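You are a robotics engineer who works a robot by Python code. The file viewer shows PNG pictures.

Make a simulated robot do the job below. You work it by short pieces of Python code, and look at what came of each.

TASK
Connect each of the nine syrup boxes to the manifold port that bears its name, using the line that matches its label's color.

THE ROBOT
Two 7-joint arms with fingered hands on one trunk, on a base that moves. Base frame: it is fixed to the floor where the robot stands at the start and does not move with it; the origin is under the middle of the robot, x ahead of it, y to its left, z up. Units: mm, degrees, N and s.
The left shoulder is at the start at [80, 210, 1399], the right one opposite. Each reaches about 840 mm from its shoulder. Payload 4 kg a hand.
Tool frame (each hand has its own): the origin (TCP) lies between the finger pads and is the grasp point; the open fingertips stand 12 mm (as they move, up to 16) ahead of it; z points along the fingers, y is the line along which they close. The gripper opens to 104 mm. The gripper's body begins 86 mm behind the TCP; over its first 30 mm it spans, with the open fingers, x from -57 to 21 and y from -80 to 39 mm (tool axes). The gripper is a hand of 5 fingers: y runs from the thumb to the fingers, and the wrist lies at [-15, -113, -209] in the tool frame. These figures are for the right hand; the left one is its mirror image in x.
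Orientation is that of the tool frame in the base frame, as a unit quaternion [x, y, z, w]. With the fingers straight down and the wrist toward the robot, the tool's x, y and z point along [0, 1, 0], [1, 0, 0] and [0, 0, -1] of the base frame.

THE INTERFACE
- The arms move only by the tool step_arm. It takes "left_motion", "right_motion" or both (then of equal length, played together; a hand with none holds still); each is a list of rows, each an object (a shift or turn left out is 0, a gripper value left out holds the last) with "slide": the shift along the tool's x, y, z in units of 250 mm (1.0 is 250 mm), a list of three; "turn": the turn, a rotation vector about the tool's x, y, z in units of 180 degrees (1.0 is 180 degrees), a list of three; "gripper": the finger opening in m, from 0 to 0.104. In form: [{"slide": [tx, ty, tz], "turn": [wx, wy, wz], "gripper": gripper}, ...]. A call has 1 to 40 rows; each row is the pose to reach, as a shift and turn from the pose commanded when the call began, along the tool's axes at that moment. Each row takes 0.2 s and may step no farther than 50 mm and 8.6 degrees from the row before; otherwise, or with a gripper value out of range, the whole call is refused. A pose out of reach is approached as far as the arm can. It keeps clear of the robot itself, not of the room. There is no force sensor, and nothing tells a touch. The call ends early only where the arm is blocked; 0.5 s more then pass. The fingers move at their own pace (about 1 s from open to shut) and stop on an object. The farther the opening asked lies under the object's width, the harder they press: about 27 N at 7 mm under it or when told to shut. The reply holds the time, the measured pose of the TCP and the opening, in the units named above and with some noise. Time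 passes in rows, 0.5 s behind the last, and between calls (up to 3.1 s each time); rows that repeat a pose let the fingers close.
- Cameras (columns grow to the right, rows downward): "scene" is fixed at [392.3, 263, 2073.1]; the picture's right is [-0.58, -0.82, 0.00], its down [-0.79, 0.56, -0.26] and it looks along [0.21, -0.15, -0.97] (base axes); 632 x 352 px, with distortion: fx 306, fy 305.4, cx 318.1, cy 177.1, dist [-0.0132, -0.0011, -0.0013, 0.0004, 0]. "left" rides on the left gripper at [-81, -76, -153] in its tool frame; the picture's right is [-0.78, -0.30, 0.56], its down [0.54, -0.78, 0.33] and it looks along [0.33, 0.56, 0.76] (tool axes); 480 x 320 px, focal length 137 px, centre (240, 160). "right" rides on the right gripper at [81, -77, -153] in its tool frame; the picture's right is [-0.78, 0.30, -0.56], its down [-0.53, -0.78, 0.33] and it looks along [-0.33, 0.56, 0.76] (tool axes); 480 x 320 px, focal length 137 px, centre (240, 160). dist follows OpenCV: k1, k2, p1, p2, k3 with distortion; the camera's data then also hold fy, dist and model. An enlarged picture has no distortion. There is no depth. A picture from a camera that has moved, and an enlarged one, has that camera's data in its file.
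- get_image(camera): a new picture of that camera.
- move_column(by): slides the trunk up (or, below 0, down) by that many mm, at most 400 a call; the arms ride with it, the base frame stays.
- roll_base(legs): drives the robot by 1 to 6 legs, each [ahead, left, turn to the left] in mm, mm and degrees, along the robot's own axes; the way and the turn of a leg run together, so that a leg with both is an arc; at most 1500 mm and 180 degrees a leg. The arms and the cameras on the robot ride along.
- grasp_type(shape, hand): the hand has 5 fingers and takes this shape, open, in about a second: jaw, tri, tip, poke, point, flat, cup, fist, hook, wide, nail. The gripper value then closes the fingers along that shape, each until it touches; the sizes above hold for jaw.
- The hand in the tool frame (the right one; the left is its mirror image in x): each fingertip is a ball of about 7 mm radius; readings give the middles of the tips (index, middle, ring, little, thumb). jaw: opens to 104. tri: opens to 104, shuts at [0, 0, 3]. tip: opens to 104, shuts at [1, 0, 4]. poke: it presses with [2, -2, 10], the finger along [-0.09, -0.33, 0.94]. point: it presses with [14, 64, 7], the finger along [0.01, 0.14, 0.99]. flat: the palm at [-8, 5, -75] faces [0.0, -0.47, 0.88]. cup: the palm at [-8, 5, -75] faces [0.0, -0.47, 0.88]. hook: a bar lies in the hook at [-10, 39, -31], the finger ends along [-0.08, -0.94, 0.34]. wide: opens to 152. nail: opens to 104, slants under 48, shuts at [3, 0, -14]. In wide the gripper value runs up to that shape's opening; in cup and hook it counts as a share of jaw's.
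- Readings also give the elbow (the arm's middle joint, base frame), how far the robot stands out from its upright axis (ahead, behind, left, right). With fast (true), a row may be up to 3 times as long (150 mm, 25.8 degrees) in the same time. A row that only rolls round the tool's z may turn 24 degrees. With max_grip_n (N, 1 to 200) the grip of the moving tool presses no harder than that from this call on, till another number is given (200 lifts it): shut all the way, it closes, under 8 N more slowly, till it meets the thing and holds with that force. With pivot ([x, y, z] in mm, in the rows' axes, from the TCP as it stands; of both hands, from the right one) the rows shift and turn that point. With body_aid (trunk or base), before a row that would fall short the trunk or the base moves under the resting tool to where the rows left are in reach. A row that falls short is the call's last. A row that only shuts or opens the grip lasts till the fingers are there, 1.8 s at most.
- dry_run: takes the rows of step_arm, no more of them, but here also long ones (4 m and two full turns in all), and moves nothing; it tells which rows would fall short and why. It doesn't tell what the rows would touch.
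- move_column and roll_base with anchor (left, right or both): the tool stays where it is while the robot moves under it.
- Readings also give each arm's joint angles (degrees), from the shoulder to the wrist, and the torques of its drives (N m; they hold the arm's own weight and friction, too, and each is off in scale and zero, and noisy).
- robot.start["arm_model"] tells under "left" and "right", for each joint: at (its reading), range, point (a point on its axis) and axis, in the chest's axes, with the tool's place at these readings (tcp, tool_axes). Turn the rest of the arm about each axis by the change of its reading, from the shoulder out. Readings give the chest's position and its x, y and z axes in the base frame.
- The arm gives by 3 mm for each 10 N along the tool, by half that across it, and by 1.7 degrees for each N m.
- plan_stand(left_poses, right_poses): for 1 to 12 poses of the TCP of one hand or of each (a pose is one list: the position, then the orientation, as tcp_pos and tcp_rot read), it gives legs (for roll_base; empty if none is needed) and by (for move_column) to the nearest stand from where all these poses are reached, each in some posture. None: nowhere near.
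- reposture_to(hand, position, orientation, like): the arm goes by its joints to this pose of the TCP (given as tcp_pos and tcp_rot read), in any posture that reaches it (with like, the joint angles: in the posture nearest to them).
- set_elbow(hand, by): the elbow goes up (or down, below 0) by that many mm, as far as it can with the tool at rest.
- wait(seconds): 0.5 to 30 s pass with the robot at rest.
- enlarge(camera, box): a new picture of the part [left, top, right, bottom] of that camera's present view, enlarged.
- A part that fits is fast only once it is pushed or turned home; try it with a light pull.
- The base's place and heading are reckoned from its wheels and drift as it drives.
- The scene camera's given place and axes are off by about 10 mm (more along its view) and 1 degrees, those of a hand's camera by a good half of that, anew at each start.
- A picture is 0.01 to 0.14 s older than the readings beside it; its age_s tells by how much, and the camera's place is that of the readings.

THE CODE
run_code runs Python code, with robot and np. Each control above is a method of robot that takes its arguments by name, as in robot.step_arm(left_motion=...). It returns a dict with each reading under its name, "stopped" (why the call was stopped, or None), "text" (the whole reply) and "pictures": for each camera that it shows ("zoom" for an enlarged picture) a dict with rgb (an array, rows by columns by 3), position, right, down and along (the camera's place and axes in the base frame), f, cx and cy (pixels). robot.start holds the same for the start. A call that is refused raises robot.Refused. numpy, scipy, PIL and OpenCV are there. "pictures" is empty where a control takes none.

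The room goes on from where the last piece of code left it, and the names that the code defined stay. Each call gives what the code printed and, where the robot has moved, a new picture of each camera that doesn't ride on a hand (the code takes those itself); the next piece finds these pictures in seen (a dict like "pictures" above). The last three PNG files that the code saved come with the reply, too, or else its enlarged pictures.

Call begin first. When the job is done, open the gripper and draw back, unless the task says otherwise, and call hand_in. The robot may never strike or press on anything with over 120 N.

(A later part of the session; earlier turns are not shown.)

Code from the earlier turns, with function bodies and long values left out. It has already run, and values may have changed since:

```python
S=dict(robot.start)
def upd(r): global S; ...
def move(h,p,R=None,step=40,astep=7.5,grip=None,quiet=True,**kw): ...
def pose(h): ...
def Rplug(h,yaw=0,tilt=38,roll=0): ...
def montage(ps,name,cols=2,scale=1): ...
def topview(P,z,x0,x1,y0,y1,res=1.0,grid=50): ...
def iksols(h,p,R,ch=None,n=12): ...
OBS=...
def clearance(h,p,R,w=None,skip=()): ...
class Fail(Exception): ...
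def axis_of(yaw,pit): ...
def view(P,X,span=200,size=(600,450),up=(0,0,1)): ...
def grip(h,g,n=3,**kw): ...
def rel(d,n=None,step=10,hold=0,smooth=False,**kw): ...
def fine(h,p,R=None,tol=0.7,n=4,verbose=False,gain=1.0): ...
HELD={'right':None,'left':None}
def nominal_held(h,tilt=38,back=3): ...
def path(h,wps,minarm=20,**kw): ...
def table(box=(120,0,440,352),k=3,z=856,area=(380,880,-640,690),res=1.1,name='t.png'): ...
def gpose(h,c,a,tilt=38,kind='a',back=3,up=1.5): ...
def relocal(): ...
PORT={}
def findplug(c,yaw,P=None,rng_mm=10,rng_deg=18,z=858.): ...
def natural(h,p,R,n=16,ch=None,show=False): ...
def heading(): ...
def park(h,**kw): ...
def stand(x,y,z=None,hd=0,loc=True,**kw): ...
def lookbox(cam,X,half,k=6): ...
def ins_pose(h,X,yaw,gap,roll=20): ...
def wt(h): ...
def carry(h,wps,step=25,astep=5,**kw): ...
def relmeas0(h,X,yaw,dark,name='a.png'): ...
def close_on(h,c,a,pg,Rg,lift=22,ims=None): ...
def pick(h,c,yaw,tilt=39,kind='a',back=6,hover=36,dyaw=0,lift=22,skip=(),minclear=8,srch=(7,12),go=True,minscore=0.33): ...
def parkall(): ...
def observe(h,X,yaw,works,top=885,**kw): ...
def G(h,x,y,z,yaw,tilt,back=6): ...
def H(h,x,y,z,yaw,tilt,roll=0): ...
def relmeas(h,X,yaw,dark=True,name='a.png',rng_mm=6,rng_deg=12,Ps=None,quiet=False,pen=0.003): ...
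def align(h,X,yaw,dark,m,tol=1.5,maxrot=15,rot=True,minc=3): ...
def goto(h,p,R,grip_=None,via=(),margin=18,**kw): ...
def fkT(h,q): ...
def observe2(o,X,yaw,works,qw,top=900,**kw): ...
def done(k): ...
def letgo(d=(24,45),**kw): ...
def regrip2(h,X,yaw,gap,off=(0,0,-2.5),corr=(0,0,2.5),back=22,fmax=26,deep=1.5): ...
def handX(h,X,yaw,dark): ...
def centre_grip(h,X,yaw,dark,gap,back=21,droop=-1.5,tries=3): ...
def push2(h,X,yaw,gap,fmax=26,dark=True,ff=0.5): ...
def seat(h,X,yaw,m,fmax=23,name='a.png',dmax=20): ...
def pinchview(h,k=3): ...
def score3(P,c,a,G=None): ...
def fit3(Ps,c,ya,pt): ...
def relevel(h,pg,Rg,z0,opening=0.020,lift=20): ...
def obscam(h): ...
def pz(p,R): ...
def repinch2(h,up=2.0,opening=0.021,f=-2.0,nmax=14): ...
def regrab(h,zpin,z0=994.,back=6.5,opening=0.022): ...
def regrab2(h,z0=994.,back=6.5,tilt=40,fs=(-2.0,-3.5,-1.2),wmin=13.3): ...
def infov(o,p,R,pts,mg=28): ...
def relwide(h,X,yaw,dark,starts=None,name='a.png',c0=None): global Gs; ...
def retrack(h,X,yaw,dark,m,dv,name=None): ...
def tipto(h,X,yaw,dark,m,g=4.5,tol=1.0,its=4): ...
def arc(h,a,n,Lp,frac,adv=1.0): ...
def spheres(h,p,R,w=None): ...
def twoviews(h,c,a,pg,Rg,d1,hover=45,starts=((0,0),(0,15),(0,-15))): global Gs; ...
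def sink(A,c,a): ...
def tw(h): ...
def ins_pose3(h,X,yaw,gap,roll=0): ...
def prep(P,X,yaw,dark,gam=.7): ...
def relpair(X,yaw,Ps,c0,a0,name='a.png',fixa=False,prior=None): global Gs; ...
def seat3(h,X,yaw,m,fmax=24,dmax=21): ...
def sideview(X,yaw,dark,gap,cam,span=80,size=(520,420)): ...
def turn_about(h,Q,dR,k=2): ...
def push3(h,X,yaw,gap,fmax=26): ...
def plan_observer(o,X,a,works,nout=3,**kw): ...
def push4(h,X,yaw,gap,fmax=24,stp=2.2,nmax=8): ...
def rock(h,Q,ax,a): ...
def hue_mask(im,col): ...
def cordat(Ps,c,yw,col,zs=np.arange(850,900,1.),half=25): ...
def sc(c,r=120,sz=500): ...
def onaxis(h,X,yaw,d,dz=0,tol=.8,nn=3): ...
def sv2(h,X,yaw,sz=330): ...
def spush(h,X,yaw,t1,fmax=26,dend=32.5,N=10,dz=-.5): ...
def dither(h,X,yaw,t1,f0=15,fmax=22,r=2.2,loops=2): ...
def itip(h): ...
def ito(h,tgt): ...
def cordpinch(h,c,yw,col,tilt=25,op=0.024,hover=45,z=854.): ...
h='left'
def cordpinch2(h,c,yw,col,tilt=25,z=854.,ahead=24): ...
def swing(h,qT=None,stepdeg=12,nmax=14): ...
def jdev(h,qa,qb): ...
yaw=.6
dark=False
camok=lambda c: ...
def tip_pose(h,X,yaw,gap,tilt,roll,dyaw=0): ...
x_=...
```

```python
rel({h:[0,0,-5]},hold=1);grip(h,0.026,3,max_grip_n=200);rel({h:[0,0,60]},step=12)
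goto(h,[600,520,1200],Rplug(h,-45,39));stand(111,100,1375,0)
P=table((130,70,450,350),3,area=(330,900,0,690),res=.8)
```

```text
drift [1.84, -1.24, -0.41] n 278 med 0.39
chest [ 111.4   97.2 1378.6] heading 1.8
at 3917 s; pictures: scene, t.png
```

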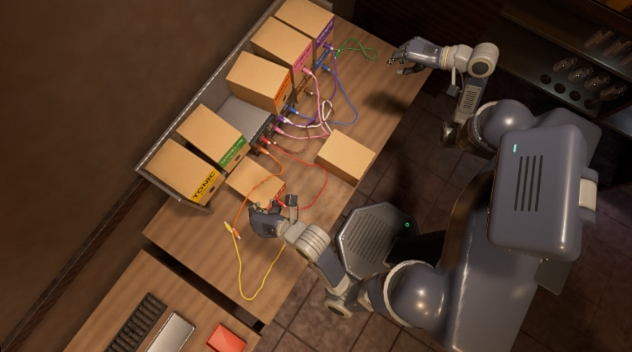

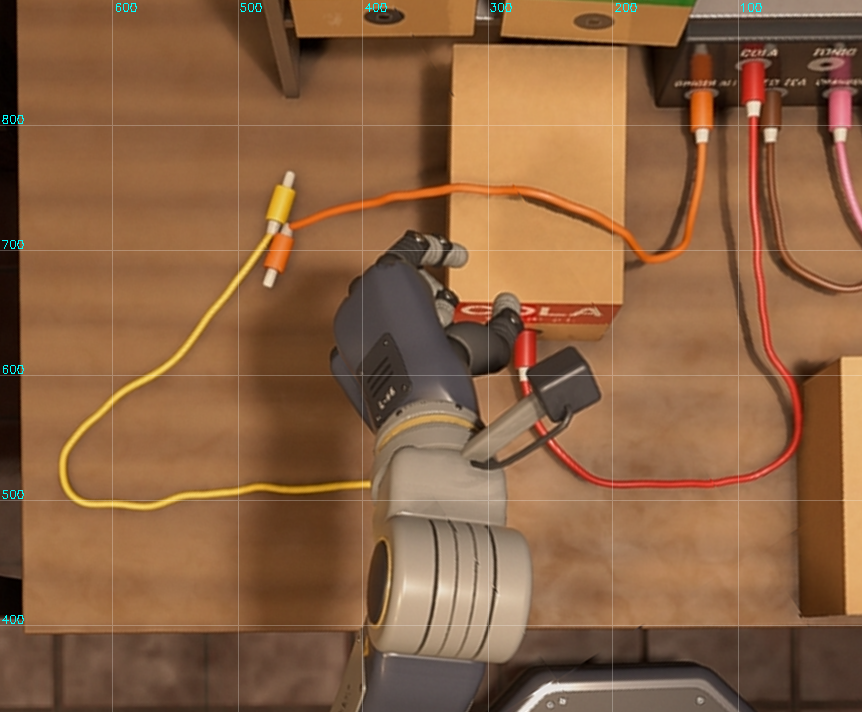

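```python
pg,Rg=G(h,533,378,858,-43,39);goto(h,pg+[0,0,200],Rg,grip_=0.034)
c,a=pick(h,[533,378],-43,go=False);print(S['left_joint angles'])
pg,Rg=gpose(h,c,a,39,'a',4.5)
close_on(h,c+[0,0,1],a,pg,Rg,22)
```

```text
plug [529.1 374.1 860. ] yaw -36.4 score 0.55
[66.1, -24.4, -22.1, 97.7, 38.7, -41.0, -12.5]
touch F -4.7 err [-0.9  1.3 -0.9] w 16.6 w 15.9 tips [[-1.5, 10.8, 3.4], [0.6, -14.4, 1.6]]
at 3931 s; pictures: scene, a.png
```

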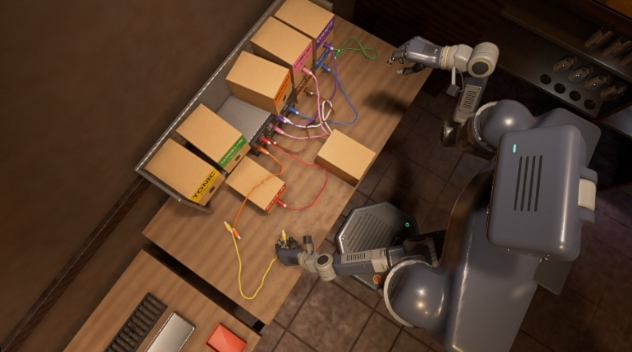

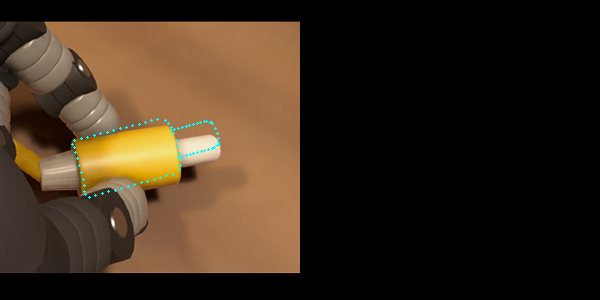

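```python
rel({h:[0,-10,18]},step=8)
p,R=pose(h);sols=[q for m_,q in iksols(h,p,R,None,40) if q[5]<0 and -15<q[0]<25];print([q.round().tolist() for q in sols[:4]])
swing(h,sols[0])
```

```text
[[19.0, -21.0, -2.0, 98.0, 10.0, -26.0, 40.0], [22.0, -21.0, -3.0, 98.0, 12.0, -26.0, 38.0], [24.0, -21.0, -4.0, 98.0, 13.0, -26.0, 36.0], [10.0, -21.0, 4.0, 98.0, 6.0, -25.0, 48.0]]
swing 3 dev 2.9 [20, -22, -2, 98, 11, -25, 39] [  64.  261. 1103.] [ 0.1  0.1 -0.1] w 16.0 tips [[-1.1, 11.5, 3.2], [-2.6, -13.9, 1.8]]
at 3935 s; pictures: scene
```

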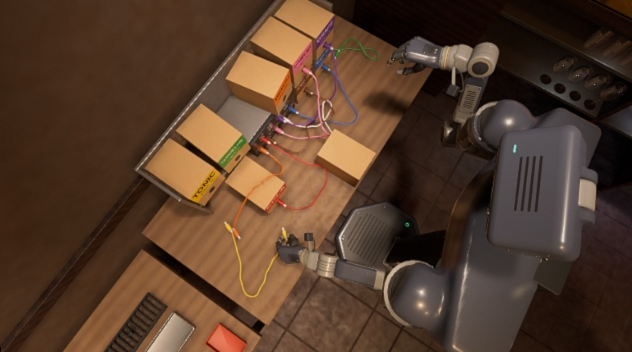

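```python
carry(h,[H(h,530,355,915,-45,39,0)],step=12)
stand(111,-60,1365+14,heading(),loc=False);print(pose(h)[0],wt(h))
carry(h,[H(h,560,150,925,-35,39,5),H(h,615,120,935,-15,39,12)],step=12)
P=table((160,70,480,350),3,area=(330,900,-100,690),res=.8);print(wt(h))
```

```text
carried, w [15.8] J [11, -20, 6, 100, 24, -31, 26]
chest [ 112.5  -63.9 1375.9] heading 1.7
[529.3 195.4 915.8] w 16.0 tips [[-2.0, 11.5, 3.2], [-0.4, -14.0, 2.2]]
carried, w [14.7, 14.1] J [25, 0, -41, 92, -31, -62, 114]
w 14.1 tips [[-1.0, 11.7, 2.7], [-3.3, -14.1, 3.7]]
at 3943 s; pictures: scene, t.png
```

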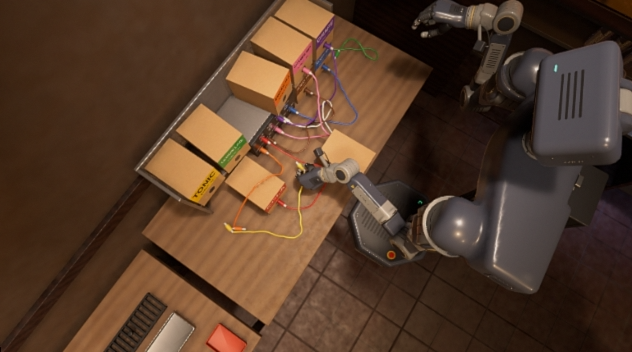

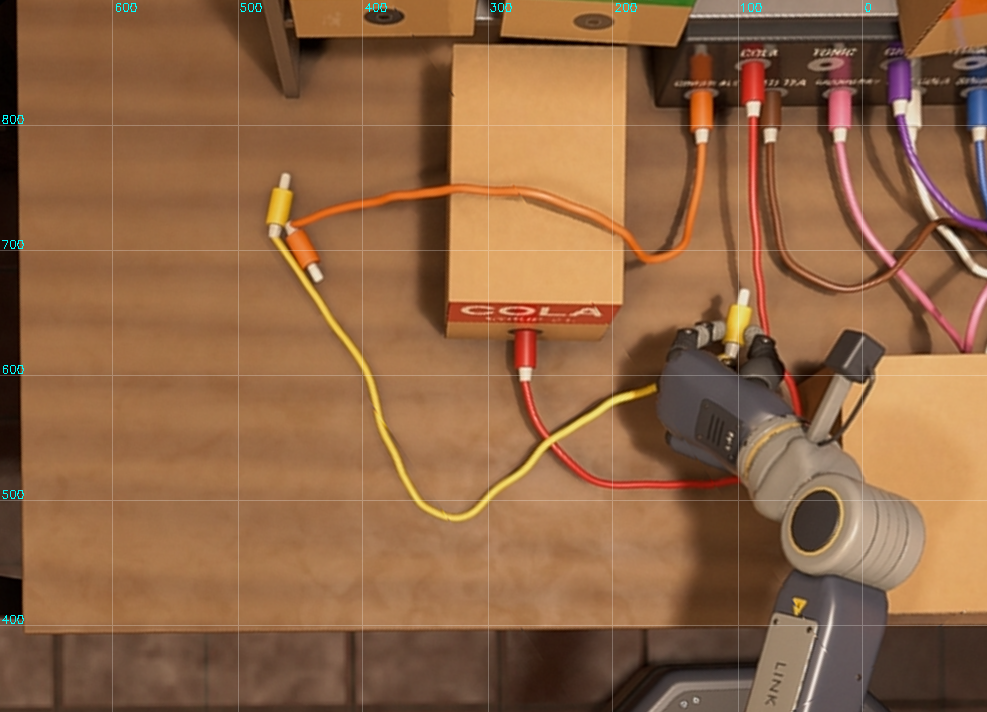

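```python
carry(h,[H(h,660,90,950,-6,39,18)],step=12)
stand(195,-60,1365,heading(),loc=False,anchor='left');print(S['left_joint angles'],wt(h))
HELD[h]=nominal_held(h,39,4.5);X=np.array(PORT['tonic'],float)
w1=ins_pose(h,X,yaw,14,24);w2=ins_pose(h,X,yaw,-14,24)
observe('right',X,yaw,[w1,w2,pose(h),H(h,720,60,955,0,39,24),H(h,785,53,946,0,28,29)],top=985,minang=26,camok=camok,n=8000)
carry(h,[H(h,715,62,955,0,39,24),H(h,750,54,947,0,39,24)],step=10)
m=relmeas0(h,X,yaw,dark)
```

```text
carried, w [13.9] J [17, 17, -46, 84, -22, -75, 134]
chest [ 193.7  -58.8 1366.4] heading 2.2
[19.9, -2.0, -44.6, 100.0, -33.1, -74.8, 127.3] w 14.8 tips [[-2.5, 10.9, 3.5], [-0.8, -14.2, 2.1]]
observer poses 25 17
right at [ 798.3 -150.9 1198.8] err [-1.1 -0.5  0.4] ang 0.4 clear (np.float64(42.5), 'cran', 1) J [40, 32, -37, 80, 111, -62, -138] elbow [ 384. -360. 1101.]
observer camera [ 669. -265. 1120.]
carried, w [14.3, 14.5] J [8, 23, -46, 80, -16, -81, 147]
ok  gap 29.4 left -1.9 up 0.8 | yaw -3.7 pitch 1.1 | disc [0.85, 0.94] plug [0.54, 0.46] res 0.3 offpinch 3.1 ahead 6.2 w 14.5
at 3956 s; pictures: scene, a.png
```

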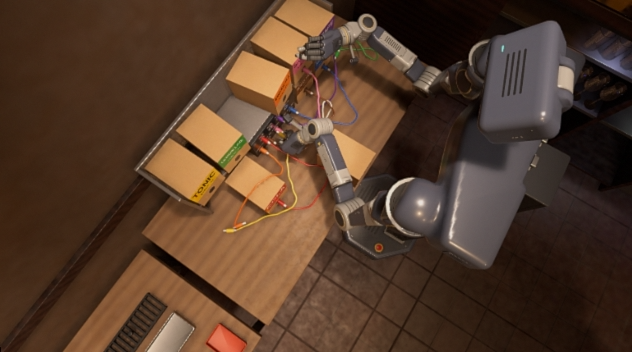

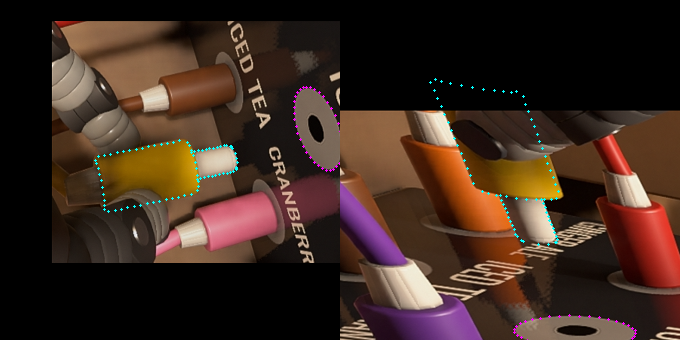

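```python
w1=ins_pose(h,X,yaw,10,23);w2=ins_pose(h,X,yaw,-14,23);print(clearance(h,*w2,14,('lower','redp')),clearance(h,*w2,14,('lower','ginger')))
path(h,[w1],step=10,astep=3,minclear=3)
m=relmeas(h,X,yaw,dark)
m=align(h,X,yaw,dark,m,maxrot=5,minc=2)
seat(h,X,yaw,m)
```

```text
(np.float64(6.5), 'ginger', 20) (np.float64(8.9), 'redp', 3)
left at [767.4  52.8 946.7] err [-1.1  2.1 -0.8] ang 0.4 clear (np.float64(21.1), 'redp', 2) J [4, 28, -44, 74, -15, -83, 151] elbow [ 392.  183. 1093.]
ok  gap 11.2 left -1.8 up -0.7 | yaw -0.9 pitch 0.7 | disc [0.87, 0.95] plug [0.55, 0.5] res 0.2 offpinch 1.3 ahead 7.5 w 14.5
ok  gap 5.9 left 0.3 up -0.2 | yaw -1.0 pitch 0.8 | disc [0.84, 0.92] plug [0.52, 0.47] res 0.1 offpinch 1.2 ahead 6.2 w 14.5
push (N, depth, Fz) [(5, 3.0, -1), (7, 4.1, -2), (6, 7.4, -2), (9, 9.0, -2), (12, 9.3, -3), (16, 11.6, -3), (12, 15.1, -1), (19, 15.4, -3)] F [18.5  0.4 -2.7] w 12.8 tips [[-1.1, 11.4, 2.8], [0.0, -12.0, 2.1]]
at 3964 s; pictures: scene, a.png
```

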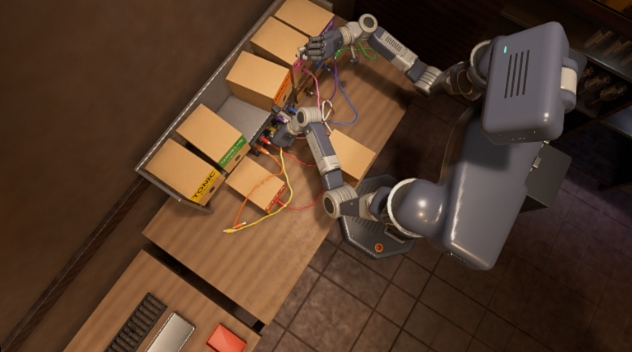

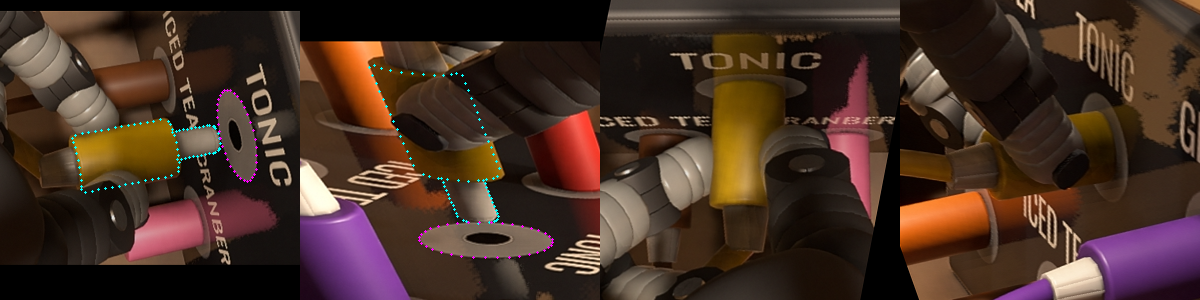

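```python
letgo(opening=0.025);done('yellow-port')
```

```text
pull [18.5, 1.9, -2.7, -5.0] moved -2.9
13 ['blue-box', 'blue-port', 'brown-port', 'pink-port', 'white-port', 'orange-port', 'purple-port', 'purple-box', 'brown-box', 'pink-box', 'red-port', 'red-box', 'yellow-port']
at 3971 s; pictures: scene, a.png
```

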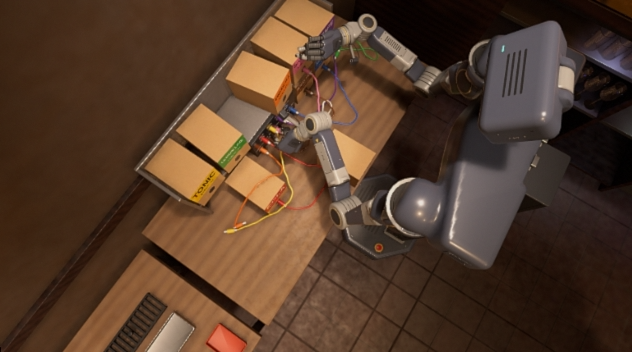

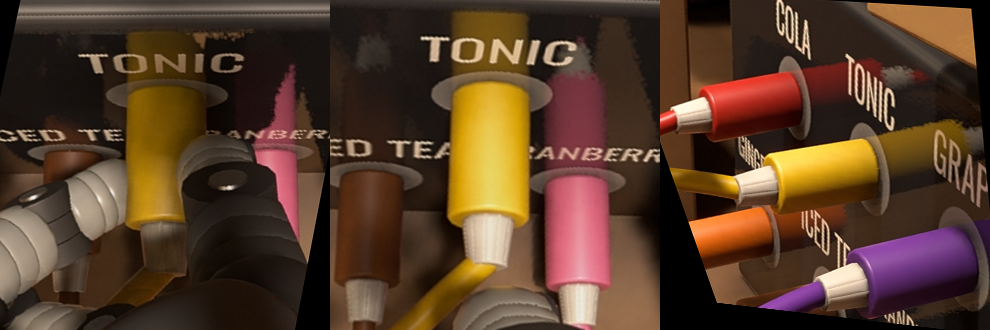

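```python
rel({h:[-40,0,50]},step=20);grip(h,0.0)
OBS['yelp']=([776,45,935],[815,61,952])
goto(h,[600,330,1230],Rplug(h,-20,39),via=[(np.array([660,150,1120.]),Rplug(h,0,39))])
parkall();stand(170,-200,1385,0)
HELD['right']=nominal_held('right',39,4.5);HELD['left']=nominal_held('left',39,4.5)
for hh in('right','left'):
    print(hh,[(r,)+tuple(clearance(hh,*ins_pose(hh,PORT['lemon'],.6,-14,r),14,('lower',))[:2]) for r in(-25,-15,-5,5,15,25)])
P=table((230,0,460,190),4,area=(380,920,-660,60),res=.7)
```

```text
left at [ 600.4  331.5 1229.2] J [95, 63, -71, 134, 39, -89, 100] elbow [ 212.  412. 1225.]
drift [0.59, 1.09, 0.07] n 364 med 0.99
chest [ 169.7 -204.  1384.1] heading -0.4
right [(-25, np.float64(10.2), 'purp'), (-15, np.float64(13.6), 'purp'), (-5, np.float64(8.3), 'ginger'), (5, np.float64(8.0), 'ginger'), (15, np.float64(6.0), 'pinkc'), (25, np.float64(-2.0), 'pinkc')]
left [(-25, np.float64(-40.0), 'pinkc'), (-15, np.float64(-40.0), 'pinkc'), (-5, np.float64(-33.9), 'pinkc'), (5, np.float64(-20.9), 'pinkc'), (15, np.float64(-6.6), 'pinkc'), (25, np.float64(3.0), 'purp')]
at 4000 s; pictures: scene, t.png
```

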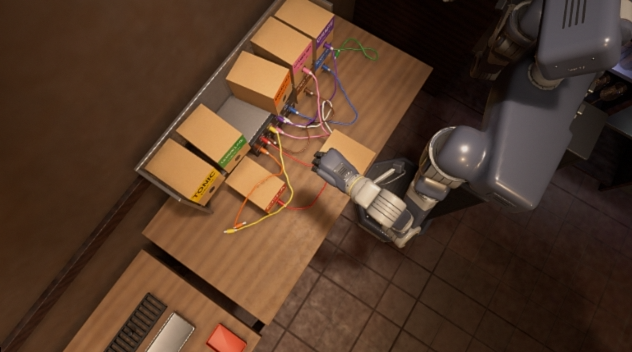

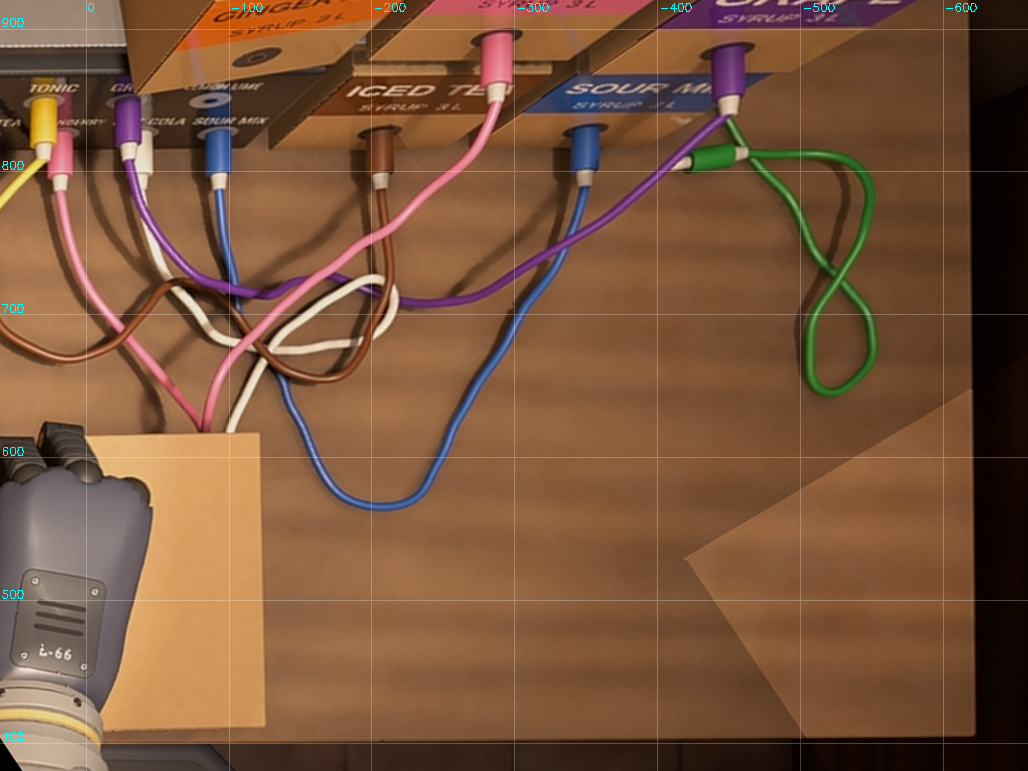

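```python
h='right';c=np.array([762.,-541,866]);pg,Rg=G(h,*c,25,25,back=0);print(clearance(h,pg,Rg,24,('table',)),natural(h,pg,Rg,show=2))
B=lookbox('scene',c,70)
goto(h,pg+[-30,0,200],Rg,grip_=0.026);path(h,[(pg+[0,0,50],Rg)],quiet=True,step=20)
A=lookbox(h,c+[15,0,0],70);montage([topview(A,856,700,840,-600,-460,.3,20),topview(B,856,700,840,-600,-460,.3,20)],'a.png',2);print(A.pos,S['right_joint angles'])
for x_,y_ in((790,-548),(775,-546)): print(cordat([A,B],[x_,y_],10,'green'))
```

```text
35 57 [ 30.  22. -32.  59. -21. -44.  88.] [ 323. -473. 1099.]
    35 57 [ 13.  20.  -5.  59. -26. -42.  80.] [ 326. -436. 1095.]
(np.float64(72.5), 'sideR', 20) [ 29.6  21.9 -32.3  58.5 -21.3 -44.1  88.2]
right at [ 730.2 -537.6 1074.3] err [-0.4  4.1  3.4] ang 0.2 clear (np.float64(124.2), 'sideR', 20) J [39, 26, -38, 96, -8, -81, 72] elbow [ 329. -498. 1110.]
[ 735.  -467.8 1096.2] [36.7, 22.4, -39.2, 69.2, -15.4, -52.8, 83.1]
(array([ 786.4, -527.8,  881. ]), np.float64(0.19))
(array([ 771.5, -526.3,  887. ]), np.float64(0.17))
at 4012 s; pictures: scene, a.png
```

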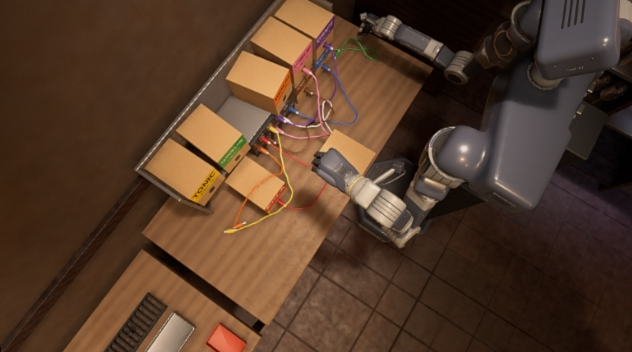

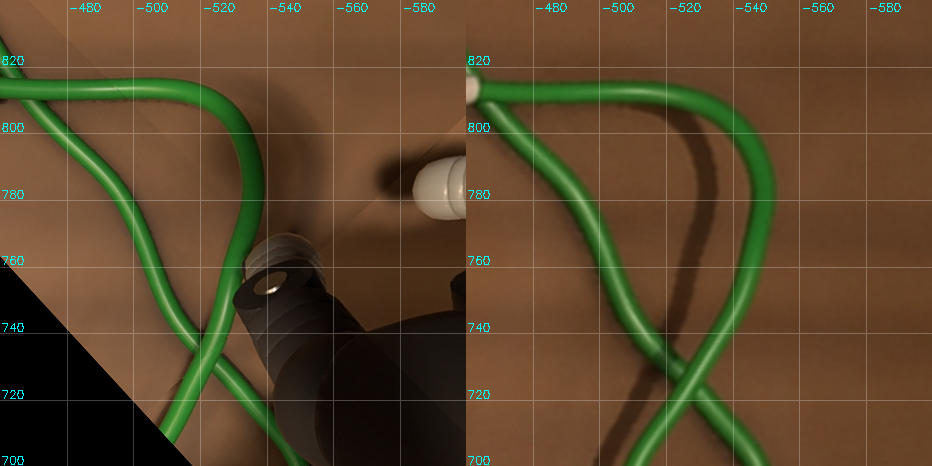

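```python
pg,Rg=G(h,768,-525.5,883,18,25,back=0)
move(h,pg+[0,0,25],Rg,step=10);fine(h,pg,Rg,tol=1.2,n=2,gain=.8)
im1=view(lookbox(h,pg,40),pg,70,(400,400))
grip(h,0.018,1);grip(h,0.0,6,max_grip_n=8);print(wt(h))
rel({h:[-10,0,30]},step=6,hold=1);print(wt(h));p=pose(h)[0]
montage([im1,view(lookbox(h,p,40),p,70,(400,400))],'a.png',3)
```

```text
w 4.6 tips [[1.7, 6.1, 4.0], [0.9, -8.9, 1.5]]
w 4.4 tips [[1.7, 6.1, 4.0], [0.9, -8.9, 1.5]]
at 4024 s; pictures: scene, a.png
```

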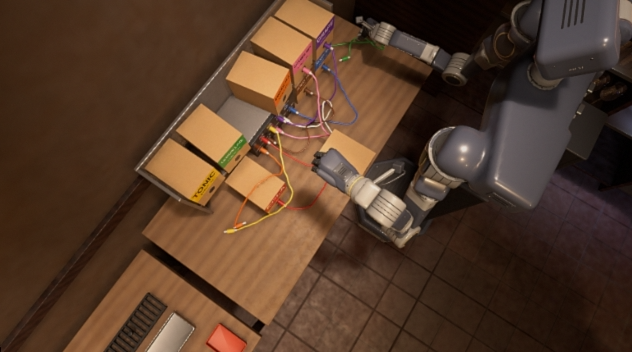

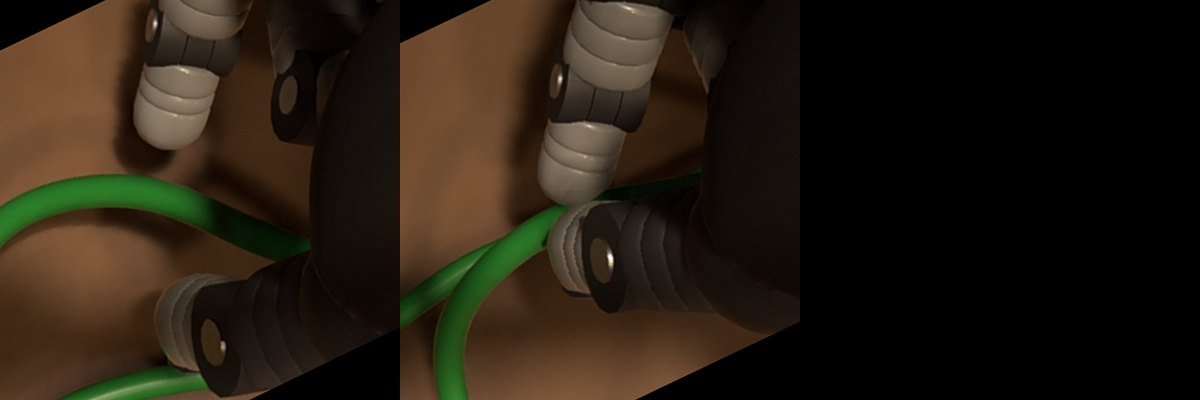

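```python
path(h,[H(h,720,-520,990,20,25,0),H(h,620,-470,1040,30,25,0),H(h,540,-400,1040,45,25,0)],step=12,astep=4,quiet=True)
print(wt(h),S['right_joint angles']);P=table((230,0,460,190),4,area=(380,920,-660,60),res=.7)
```

```text
w 4.4 tips [[1.8, 7.5, 4.8], [0.9, -8.9, 1.5]] [34.2, -29.6, -30.0, 130.3, -18.0, -59.9, 42.4]
at 4037 s; pictures: scene, t.png
```

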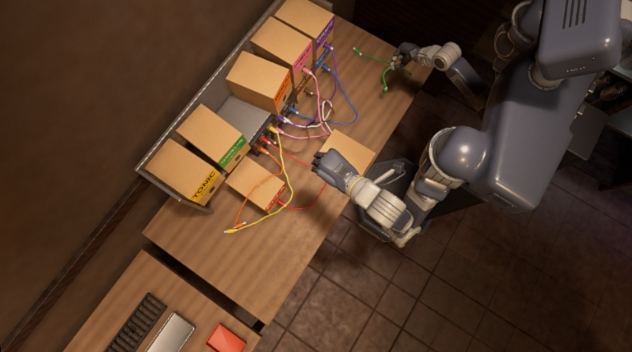

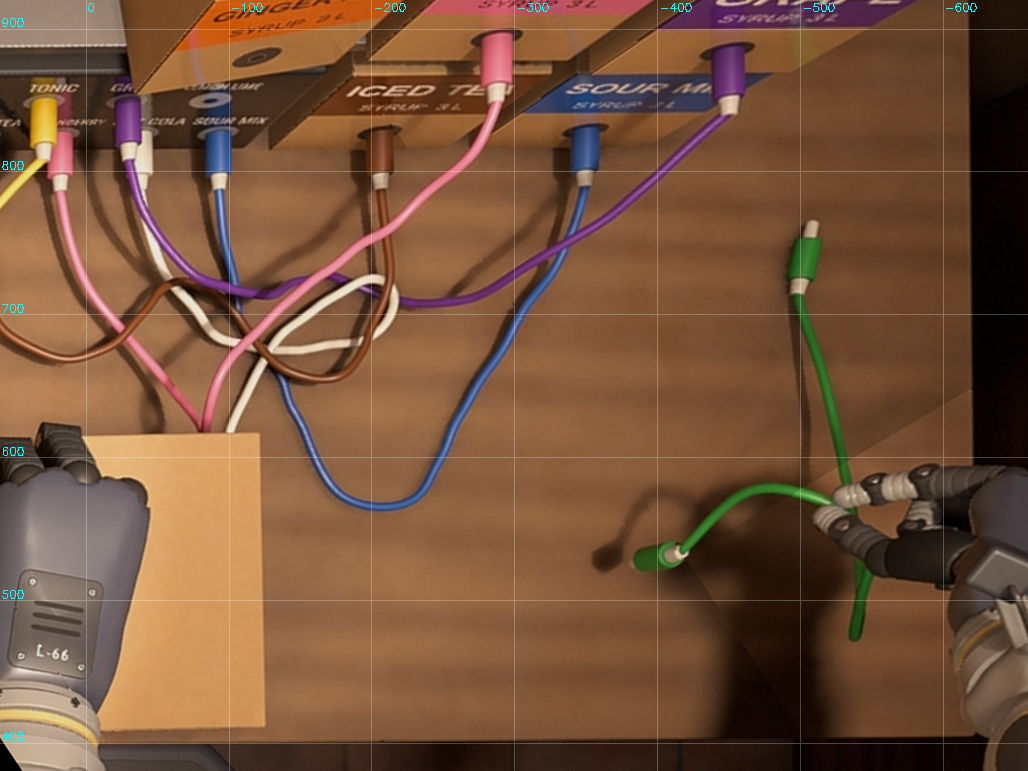

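```python
path(h,[H(h,580,-350,1000,45,25,0),H(h,582,-350,955,45,25,0),H(h,578,-385,905,45,25,0),H(h,575,-420,872,45,25,0)],step=10,astep=4,quiet=True,skip=('table',))
grip(h,0.026,3,max_grip_n=200);rel({h:[0,0,50]},step=10)
goto(h,[560,-560,1200],Rplug(h,60,39))
P=table((230,0,460,190),4,area=(380,920,-660,60),res=.7)
```

```text
right at [ 560.6 -560.5 1200.4] J [81, 25, -30, 121, 57, -100, 26] elbow [ 253. -527. 1108.]
at 4058 s; pictures: scene, t.png
```

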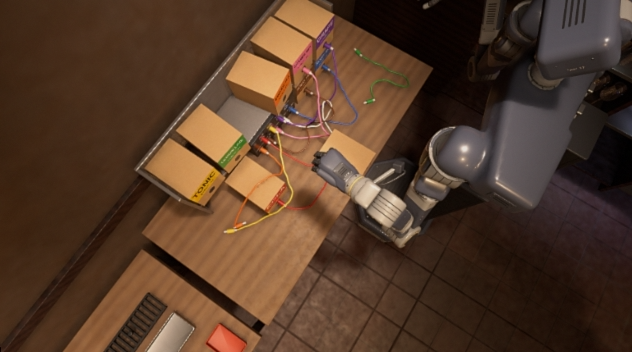

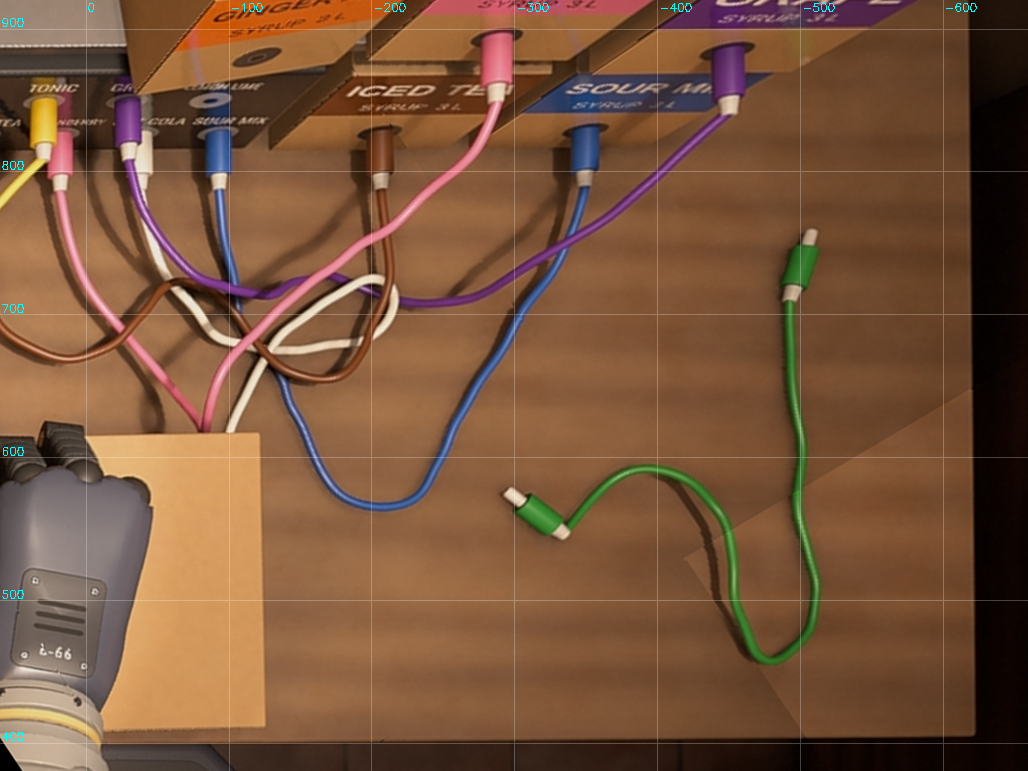

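```python
c,yw=findplug([559,-318],53)
goto(h,[560,-400,1200],Rplug(h,53,39));stand(105,-110,1375,0)
pg,Rg=G(h,c[0],c[1],858,yw,39);qn=natural(h,pg,Rg,show=2)
goto(h,pg+[0,0,200],Rg,grip_=0.034);print(S['right_joint angles'])
c,a=pick(h,c,yw,go=False);print(S['right_joint angles'])
pg,Rg=gpose(h,c,a,39,'a',4.5)
close_on(h,c+[0,0,1],a,pg,Rg,22)
```

```text
found [ 559.7 -315.8  858. ] yaw 53.0 score 0.60
  (reposture: right hand would fall short: row 1 (row 1: the arm would meet the robot's body; short by 1 )
Traceback (most recent call last):
  File "code425", line 2, in <module>
    goto(h,[560,-400,1200],Rplug(h,53,39));stand(105,-110,1375,0)
    ~~~~^^^^^^^^^^^^^^^^^^^^^^^^^^^^^^^^^^
  File "code177", line 2, in goto
    try: path(h,list(via)+[(p,R)],grip=grip_,quiet=True,**kw)
         ~~~~^^^^^^^^^^^^^^^^^^^^^^^^^^^^^^^^^^^^^^^^^^^^^^^^
  File "code44", line 13, in path
    return _path(h,wps,**kw)
  File "code20", line 35, in path
    if 'every row is in reach' not in t: raise Fail(t)
                                         ^^^^^^^^^^^^^
Fail: right hand would fall short: row 1 (row 1: the arm would meet the robot's body; short by 12.0 mm and 0.0 degrees; the last pose is in reach with the trunk moved by 50.0 mm; with body_aid the robot looks for a place from which the rows are in reach)
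at 4062 s; pictures: scene, 4585_zoom.png
```

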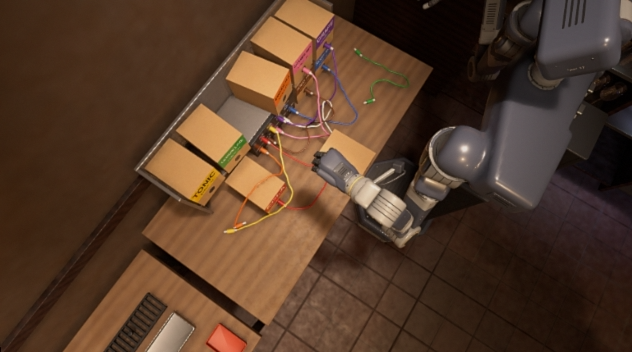

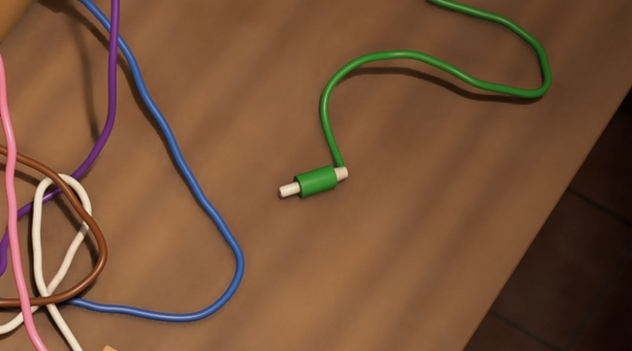

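```python
stand(105,-110,1375,0)
pg,Rg=G(h,c[0],c[1],858,yw,39);qn=natural(h,pg,Rg,show=2)
goto(h,pg+[0,0,170],Rg,grip_=0.034);print(S['right_joint angles'])
c,a=pick(h,c,yw,go=False);print(S['right_joint angles'])
pg,Rg=gpose(h,c,a,39,'a',4.5)
close_on(h,c+[0,0,1],a,pg,Rg,22)
```

```text
drift [0.82, -0.85, 0.73] n 316 med 0.55
chest [ 102.6 -100.8 1375.8] heading -1.2
    32 54 [ 17. -12.  -2.  85.  34. -27.  10.] [  97. -289. 1087.]
    29 54 [ 27. -12. -10.  85.  35. -28.   6.] [ 100. -277. 1087.]
[70.0, -16.6, -45.2, 116.6, 17.3, -61.3, 16.0]
plug [ 554.6 -314.1  860. ] yaw 52.5 score 0.55
[65.1, -22.4, -32.2, 95.2, 33.4, -40.1, -8.7]
touch F -4.6 err [-1.  -1.5 -0.4] w 16.1 w 11.5 tips [[2.0, 11.9, 3.6], [1.1, -13.7, 2.7]]
at 4092 s; pictures: scene, a.png
```

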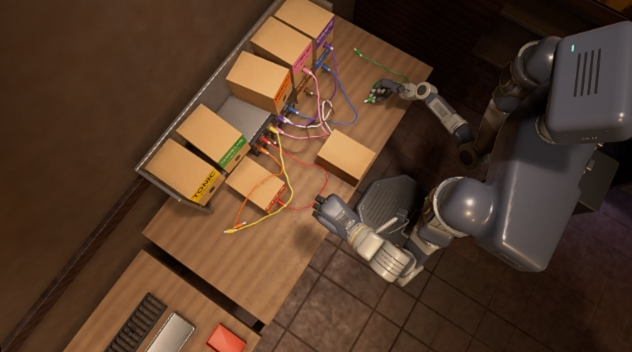

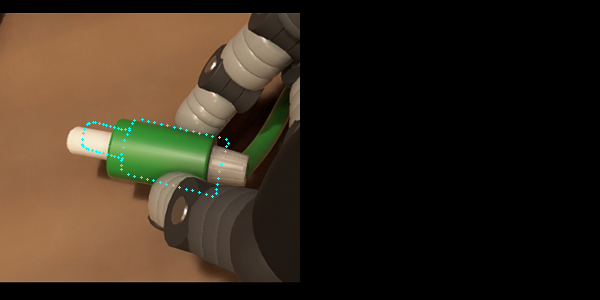

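```python
rel({h:[0,0,-20]},step=6,hold=1);grip(h,0.032,3);rel({h:[0,0,40]},step=8,hold=1)
p,R=pose(h);sols=[q for m_,q in iksols(h,p,R,None,40) if q[5]<0 and -10<q[0]<20];swing(h,sols[0])
c,a=pick(h,c+a*3,52,go=False)
pg,Rg=gpose(h,c,a,39,'a',3)
close_on(h,c+[0,0,1],a,pg,Rg,22)
```

```text
swing 3 dev 2.8 [16, -15, -2, 94, 26, -32, 19] [  82. -283. 1091.] [0.1 0.6 0.8] w 32.7 tips [[-1.1, 23.2, 3.8], [0.7, -24.2, 3.2]]
plug [ 553.7 -312.6  860. ] yaw 52.1 score 0.55
touch F -5.7 err [-0.9 -0.3 -0.3] w 18.5 w 15.7 tips [[0.7, 12.4, 2.6], [1.1, -14.1, 2.0]]
at 4121 s; pictures: scene, a.png
```

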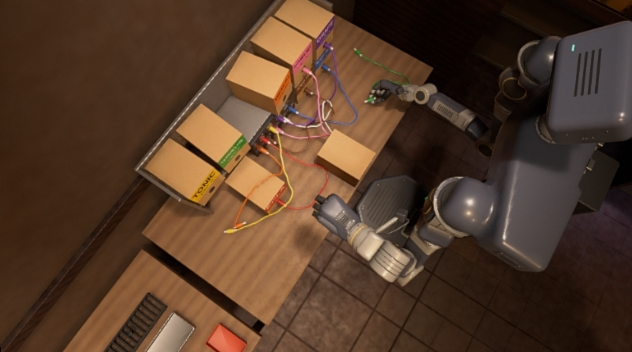

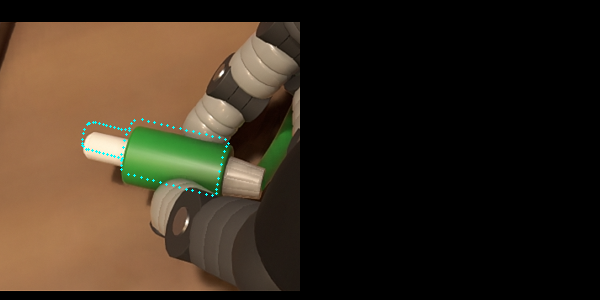

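```python
PL=lookbox('left',np.array([710,-120,940.]),170);PS=lookbox('scene',np.array([710,-120,900.]),170)
def raycol(app,col):
    cam=PS.pos;out=[]
    for z in np.arange(855,1060,2.):
        q=cam+(np.array([app[0],app[1],856.])-cam)*(cam[2]-z)/(cam[2]-856);u,v=PL.proj(q)
        if 0<u<PL.rgb.shape[1] and 0<v<PL.rgb.shape[0]:
            r,g,b=PL.rgb[int(v),int(u)].astype(float)+1
            ok={'pink':(r>150 and b>.5*r and g<.72*r and b>g*.95),'purple':(b>r*.9 and g<.6*b and b>50)}[col]
            if ok: out.append(q)
    return [o.round().astype(int).tolist() for o in out[::2]]
for app in((800,-256),(757,-203),(722,-152),(690,-118),(660,-92)): print('pink',raycol(app,'pink'))
for app in((770,-42),(735,-65),(718,-95),(713,-120)): print('purple',raycol(app,'purple'))
montage([view(PL,np.array([710,-120,940.]),330,(700,700))],'a.png',1)
```

```text
pink [[753, -186, 995], [752, -184, 999], [750, -182, 1003], [749, -180, 1007], [748, -178, 1011], [746, -176, 1015]]
pink [[720, -146, 979], [719, -145, 983], [717, -143, 987]]
pink [[688, -100, 981], [687, -98, 985], [686, -96, 989], [684, -95, 993]]
pink [[660, -70, 979], [659, -68, 983], [658, -67, 987], [657, -65, 991], [656, -64, 995]]
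pink [[644, -66, 927], [643, -64, 931], [642, -63, 935], [641, -61, 939], [641, -60, 943], [640, -58, 947], [639, -57, 951], [638, -55, 955], [637, -54, 959], [629, -41, 995], [628, -39, 999], [627, -38, 1003]]
purple [[748, -19, 925], [747, -18, 929], [746, -17, 933], [744, -15, 939], [743, -13, 943]]
purple [[715, -41, 925], [714, -40, 929], [712, -37, 937], [701, -23, 977], [699, -22, 981], [698, -20, 985], [697, -19, 989], [696, -17, 993]]
purple [[701, -72, 919], [700, -70, 923], [699, -69, 927]]
purple [[699, -99, 909], [698, -98, 913]]
at 4145 s; pictures: a.png
```

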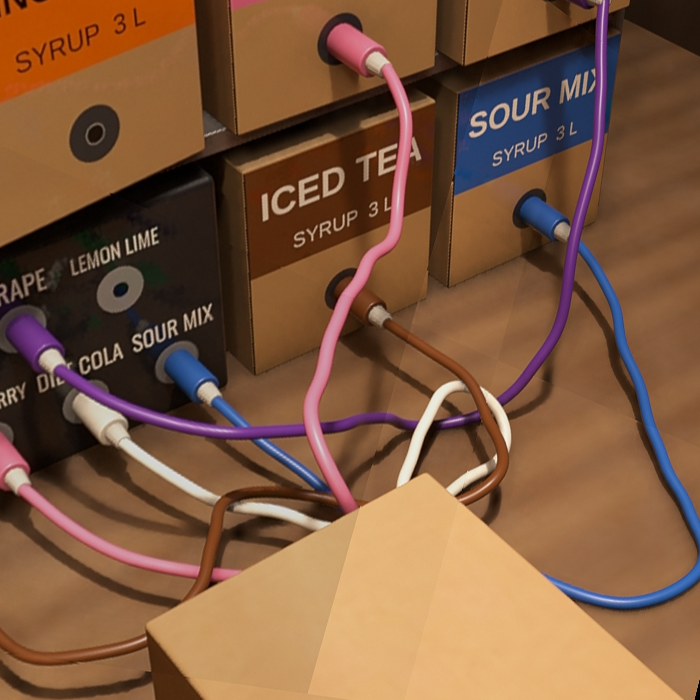

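```python
carry(h,[H(h,580,-290,890,55,39,0)],step=10)
stand(190,60,1365,heading(),loc=False,anchor='right');print(S['right_joint angles'],wt(h));relocal()
X=np.array(PORT['lemon'],float);yaw=.6;dark=False;n=axis_of(yaw,0);HELD[h]=nominal_held(h,39,4)
w1=ins_pose(h,X,yaw,14,-15);w2=ins_pose(h,X,yaw,-14,-15);qw=natural(h,*w2,show=2)
camok=lambda c:(c[2]-943)>0.45*np.hypot(*(c[:2]-X[:2])) and c[0]<700
observe2('left',X,yaw,[w1,w2,H(h,700,-70,1040,15,50,-15),H(h,735,-50,980,0,39,-15)],qw,top=1000,minang=26,camok=camok,n=8000)
montage([view(lookbox('left',X-n*20,60),X-n*20,140,(500,500))],'a.png',1)
```

```text
carried, w [14.5] J [15, -9, -7, 88, 22, -30, 24]
chest [ 187.5   61.1 1366.5] heading -1.1
[22.8, -8.8, 25.0, 88.3, 53.6, -56.6, -21.1] w 14.5 tips [[1.9, 11.9, 3.3], [3.1, -14.1, 3.2]]
drift [-0.19, -0.97, -0.48] n 205 med 0.25
    21 21 [-17.  41. -44.  40. -34. -91. 151.] [ 446. -117. 1131.]
    21 21 [-16.  41. -45.  40. -33. -91. 151.] [ 447. -118. 1132.]
observer poses 40 37
   x left hand would fall short: row 1, 2 (row 1: the arm would meet the robot's body; short by 232.0 mm and 27.0 d
   x left hand would fall short: row 1, 2 (row 1: the arm would meet the robot's body; short by 231.0 mm and 32.0 d
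   x left hand would fall short: row 2, 3 (row 2: the arm would meet the robot's body; short by 541.0 mm and 42.0 d
   x left hand would fall short: row 1 (row 1: the arm would meet the robot's body; short by 489.0 mm and 40.0 degr
   x left hand would fall short: row 1, 2 (row 1: the arm would meet the robot's body; short by 215.0 mm and 22.0 d
   x left hand would fall short: row 2, 3 (row 2: the arm would meet the robot's body; short by 515.0 mm and 29.0 d
   x left hand would fall short: row 1 (row 1: the arm would meet the robot's body; short by 500.0 mm and 35.0 degr
   x left hand would fall short: row 1, 2 (row 1: the arm would meet the robot's body; short by 215.0 mm and 19.0 d
   x left hand would fall short: row 2, 3 (row 2: the arm would meet the robot's body; short by 517.0 mm and 25.0 d
   x left hand would fall short: row 1 (row 1: the arm would meet the robot's body; short by 515.0 mm and 40.0 degr
   x left hand would fall short: row 1, 2 (row 1: the arm would meet the robot's body; short by 224.0 mm and 22.0 d
   x left hand would fall short: row 2, 3 (row 2: the arm would meet the robot's body; short by 521.0 mm and 29.0 d
   x left hand would fall short: row 1 (row 1: the arm would meet the robot's body; short by 564.0 mm and 50.0 degr
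   x left hand would fall short: row 1, 2 (row 1: the arm would meet the robot's body; short by 241.0 mm and 27.0 d
   x left hand would fall short: row 2, 3 (row 2: the arm would meet the robot's body; short by 530.0 mm and 33.0 d
   x left hand would fall short: row 1 (row 1: the arm would meet the robot's body; short by 435.0 mm and 37.0 degr
   x left hand would fall short: row 1, 2 (row 1: the arm would meet the robot's body; short by 182.0 mm and 20.0 d
   x left hand would fall short: row 2, 3 (row 2: the arm would meet the robot's body; short by 455.0 mm and 27.0 d
   x left hand would fall short: row 1 (row 1: the arm would meet the robot's body; short by 530.0 mm and 53.0 degr
   x left hand would fall short: row 1, 2 (row 1: the arm would meet the robot's body; short by 236.0 mm and 30.0 d
   x left hand would fall short: row 2, 3 (row 2: the arm would meet the robot's body; short by 545.0 mm and 38.0 d
   x left hand would fall short: row 1 (row 1: the arm would meet the robot's body; short by 474.0 mm and 35.0 degr
   x left hand would fall short: row 1, 2 (row 1: the arm would meet the robot's body; short by 207.0 mm and 19.0 d
   x left hand would fall short: row 2, 3 (row 2: the arm would meet the robot's body; short by 496.0 mm and 25.0 d
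Traceback (most recent call last):
  File "code429", line 6, in <module>
    observe2('left',X,yaw,[w1,w2,H(h,700,-70,1040,15,50,-15),H(h,735,-50,980,0,39,-15)],qw,top=1000,minang=26,camok=camok,n=8000)
    ~~~~~~~~^^^^^^^^^^^^^^^^^^^^^^^^^^^^^^^^^^^^^^^^^^^^^^^^^^^^^^^^^^^^^^^^^^^^^^^^^^^^^^^^^^^^^^^^^^^^^^^^^^^^^^^^^^^^^^^^^^^^^
  File "code192", line 15, in observe2
    if not goobs(o,ob): raise Fail('no observer pose')
                        ^^^^^^^^^^^^^^^^^^^^^^^^^^^^^^
Fail: no observer pose
at 4173 s; pictures: scene, 4666_zoom.png, 4667_zoom.png
```

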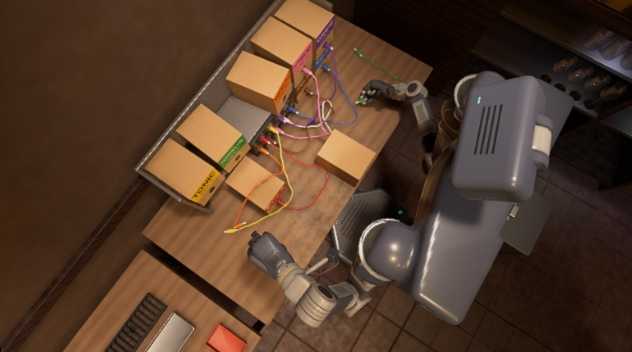

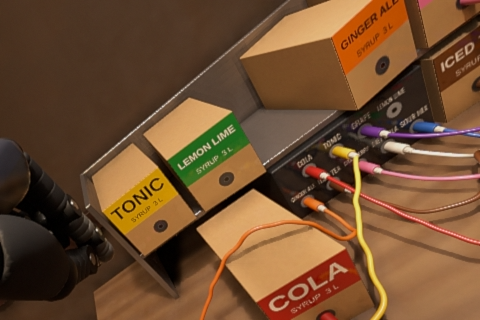

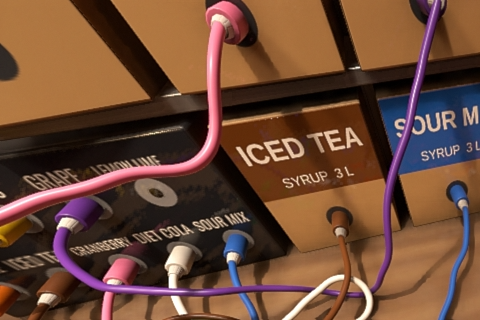

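```python
print(S['left_joint angles'],pose('left')[0]);Rl=pose('left')[1]
goto('left',[680,400,1230],Rl);print(S['left_joint angles'])
observe2('left',X,yaw,[w1,w2,H(h,700,-70,1040,15,50,-15),H(h,735,-50,980,0,39,-15)],qw,top=1000,minang=26,camok=camok,n=8000)
montage([view(lookbox('left',X-n*20,60),X-n*20,140,(500,500))],'a.png',1)
```

```text
[100.7, 30.7, -32.4, 135.3, 80.5, -94.4, -15.7] [ 530.6  395.9 1255.3]
[74.5, 35.7, -39.5, 117.0, 55.9, -75.7, -14.0]
observer poses 40 31
left at [ 779.8 -145.1 1181.5] err [ 1.2 -2.4  0.8] ang 0.4 clear (np.float64(40.4), 'cran', 0) J [-30, 69, -55, 53, -9, -82, 54] elbow [ 515.  138. 1245.]
observer camera [ 633. -235. 1261.]
at 4185 s; pictures: scene, a.png
```

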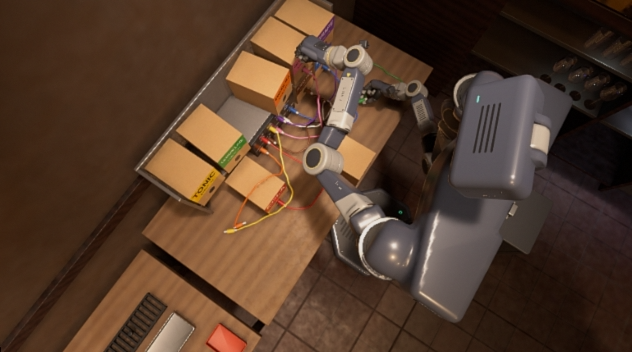

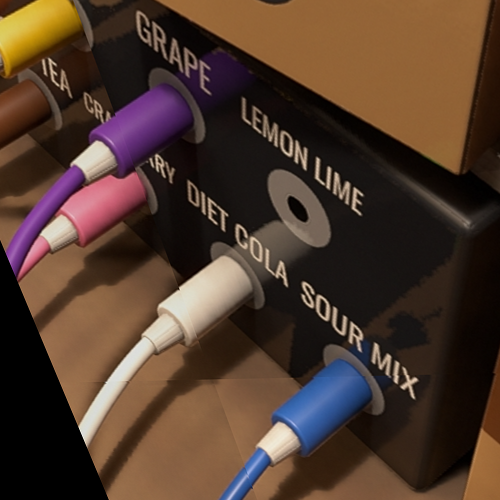

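```python
goto('left',[700,300,1200],Rplug('left',-50,60),via=[(np.array([720,50,1230.]),pose('left')[1])])
camok=lambda c:(c[2]-943)>0.3*np.hypot(*(c[:2]-X[:2])) and c[0]<720 and c[1]>80
observe2('left',X,yaw,[w1,w2,H(h,700,-70,1040,15,50,-15),H(h,735,-50,980,0,39,-15)],qw,top=1000,minang=26,camok=camok,n=12000)
montage([view(lookbox('left',X-n*20,60),X-n*20,140,(500,500))],'a.png',1)
```

```text
observer poses 3 3
left at [ 766.9  194.3 1153.7] err [2.1 1.2 2.3] ang 0.3 clear (np.float64(30.2), 'lemon', 1) J [34, 29, -26, 58, 129, -79, -116] elbow [ 374.  346. 1092.]
observer camera [ 620.  297. 1092.]
at 4199 s; pictures: scene, a.png
```

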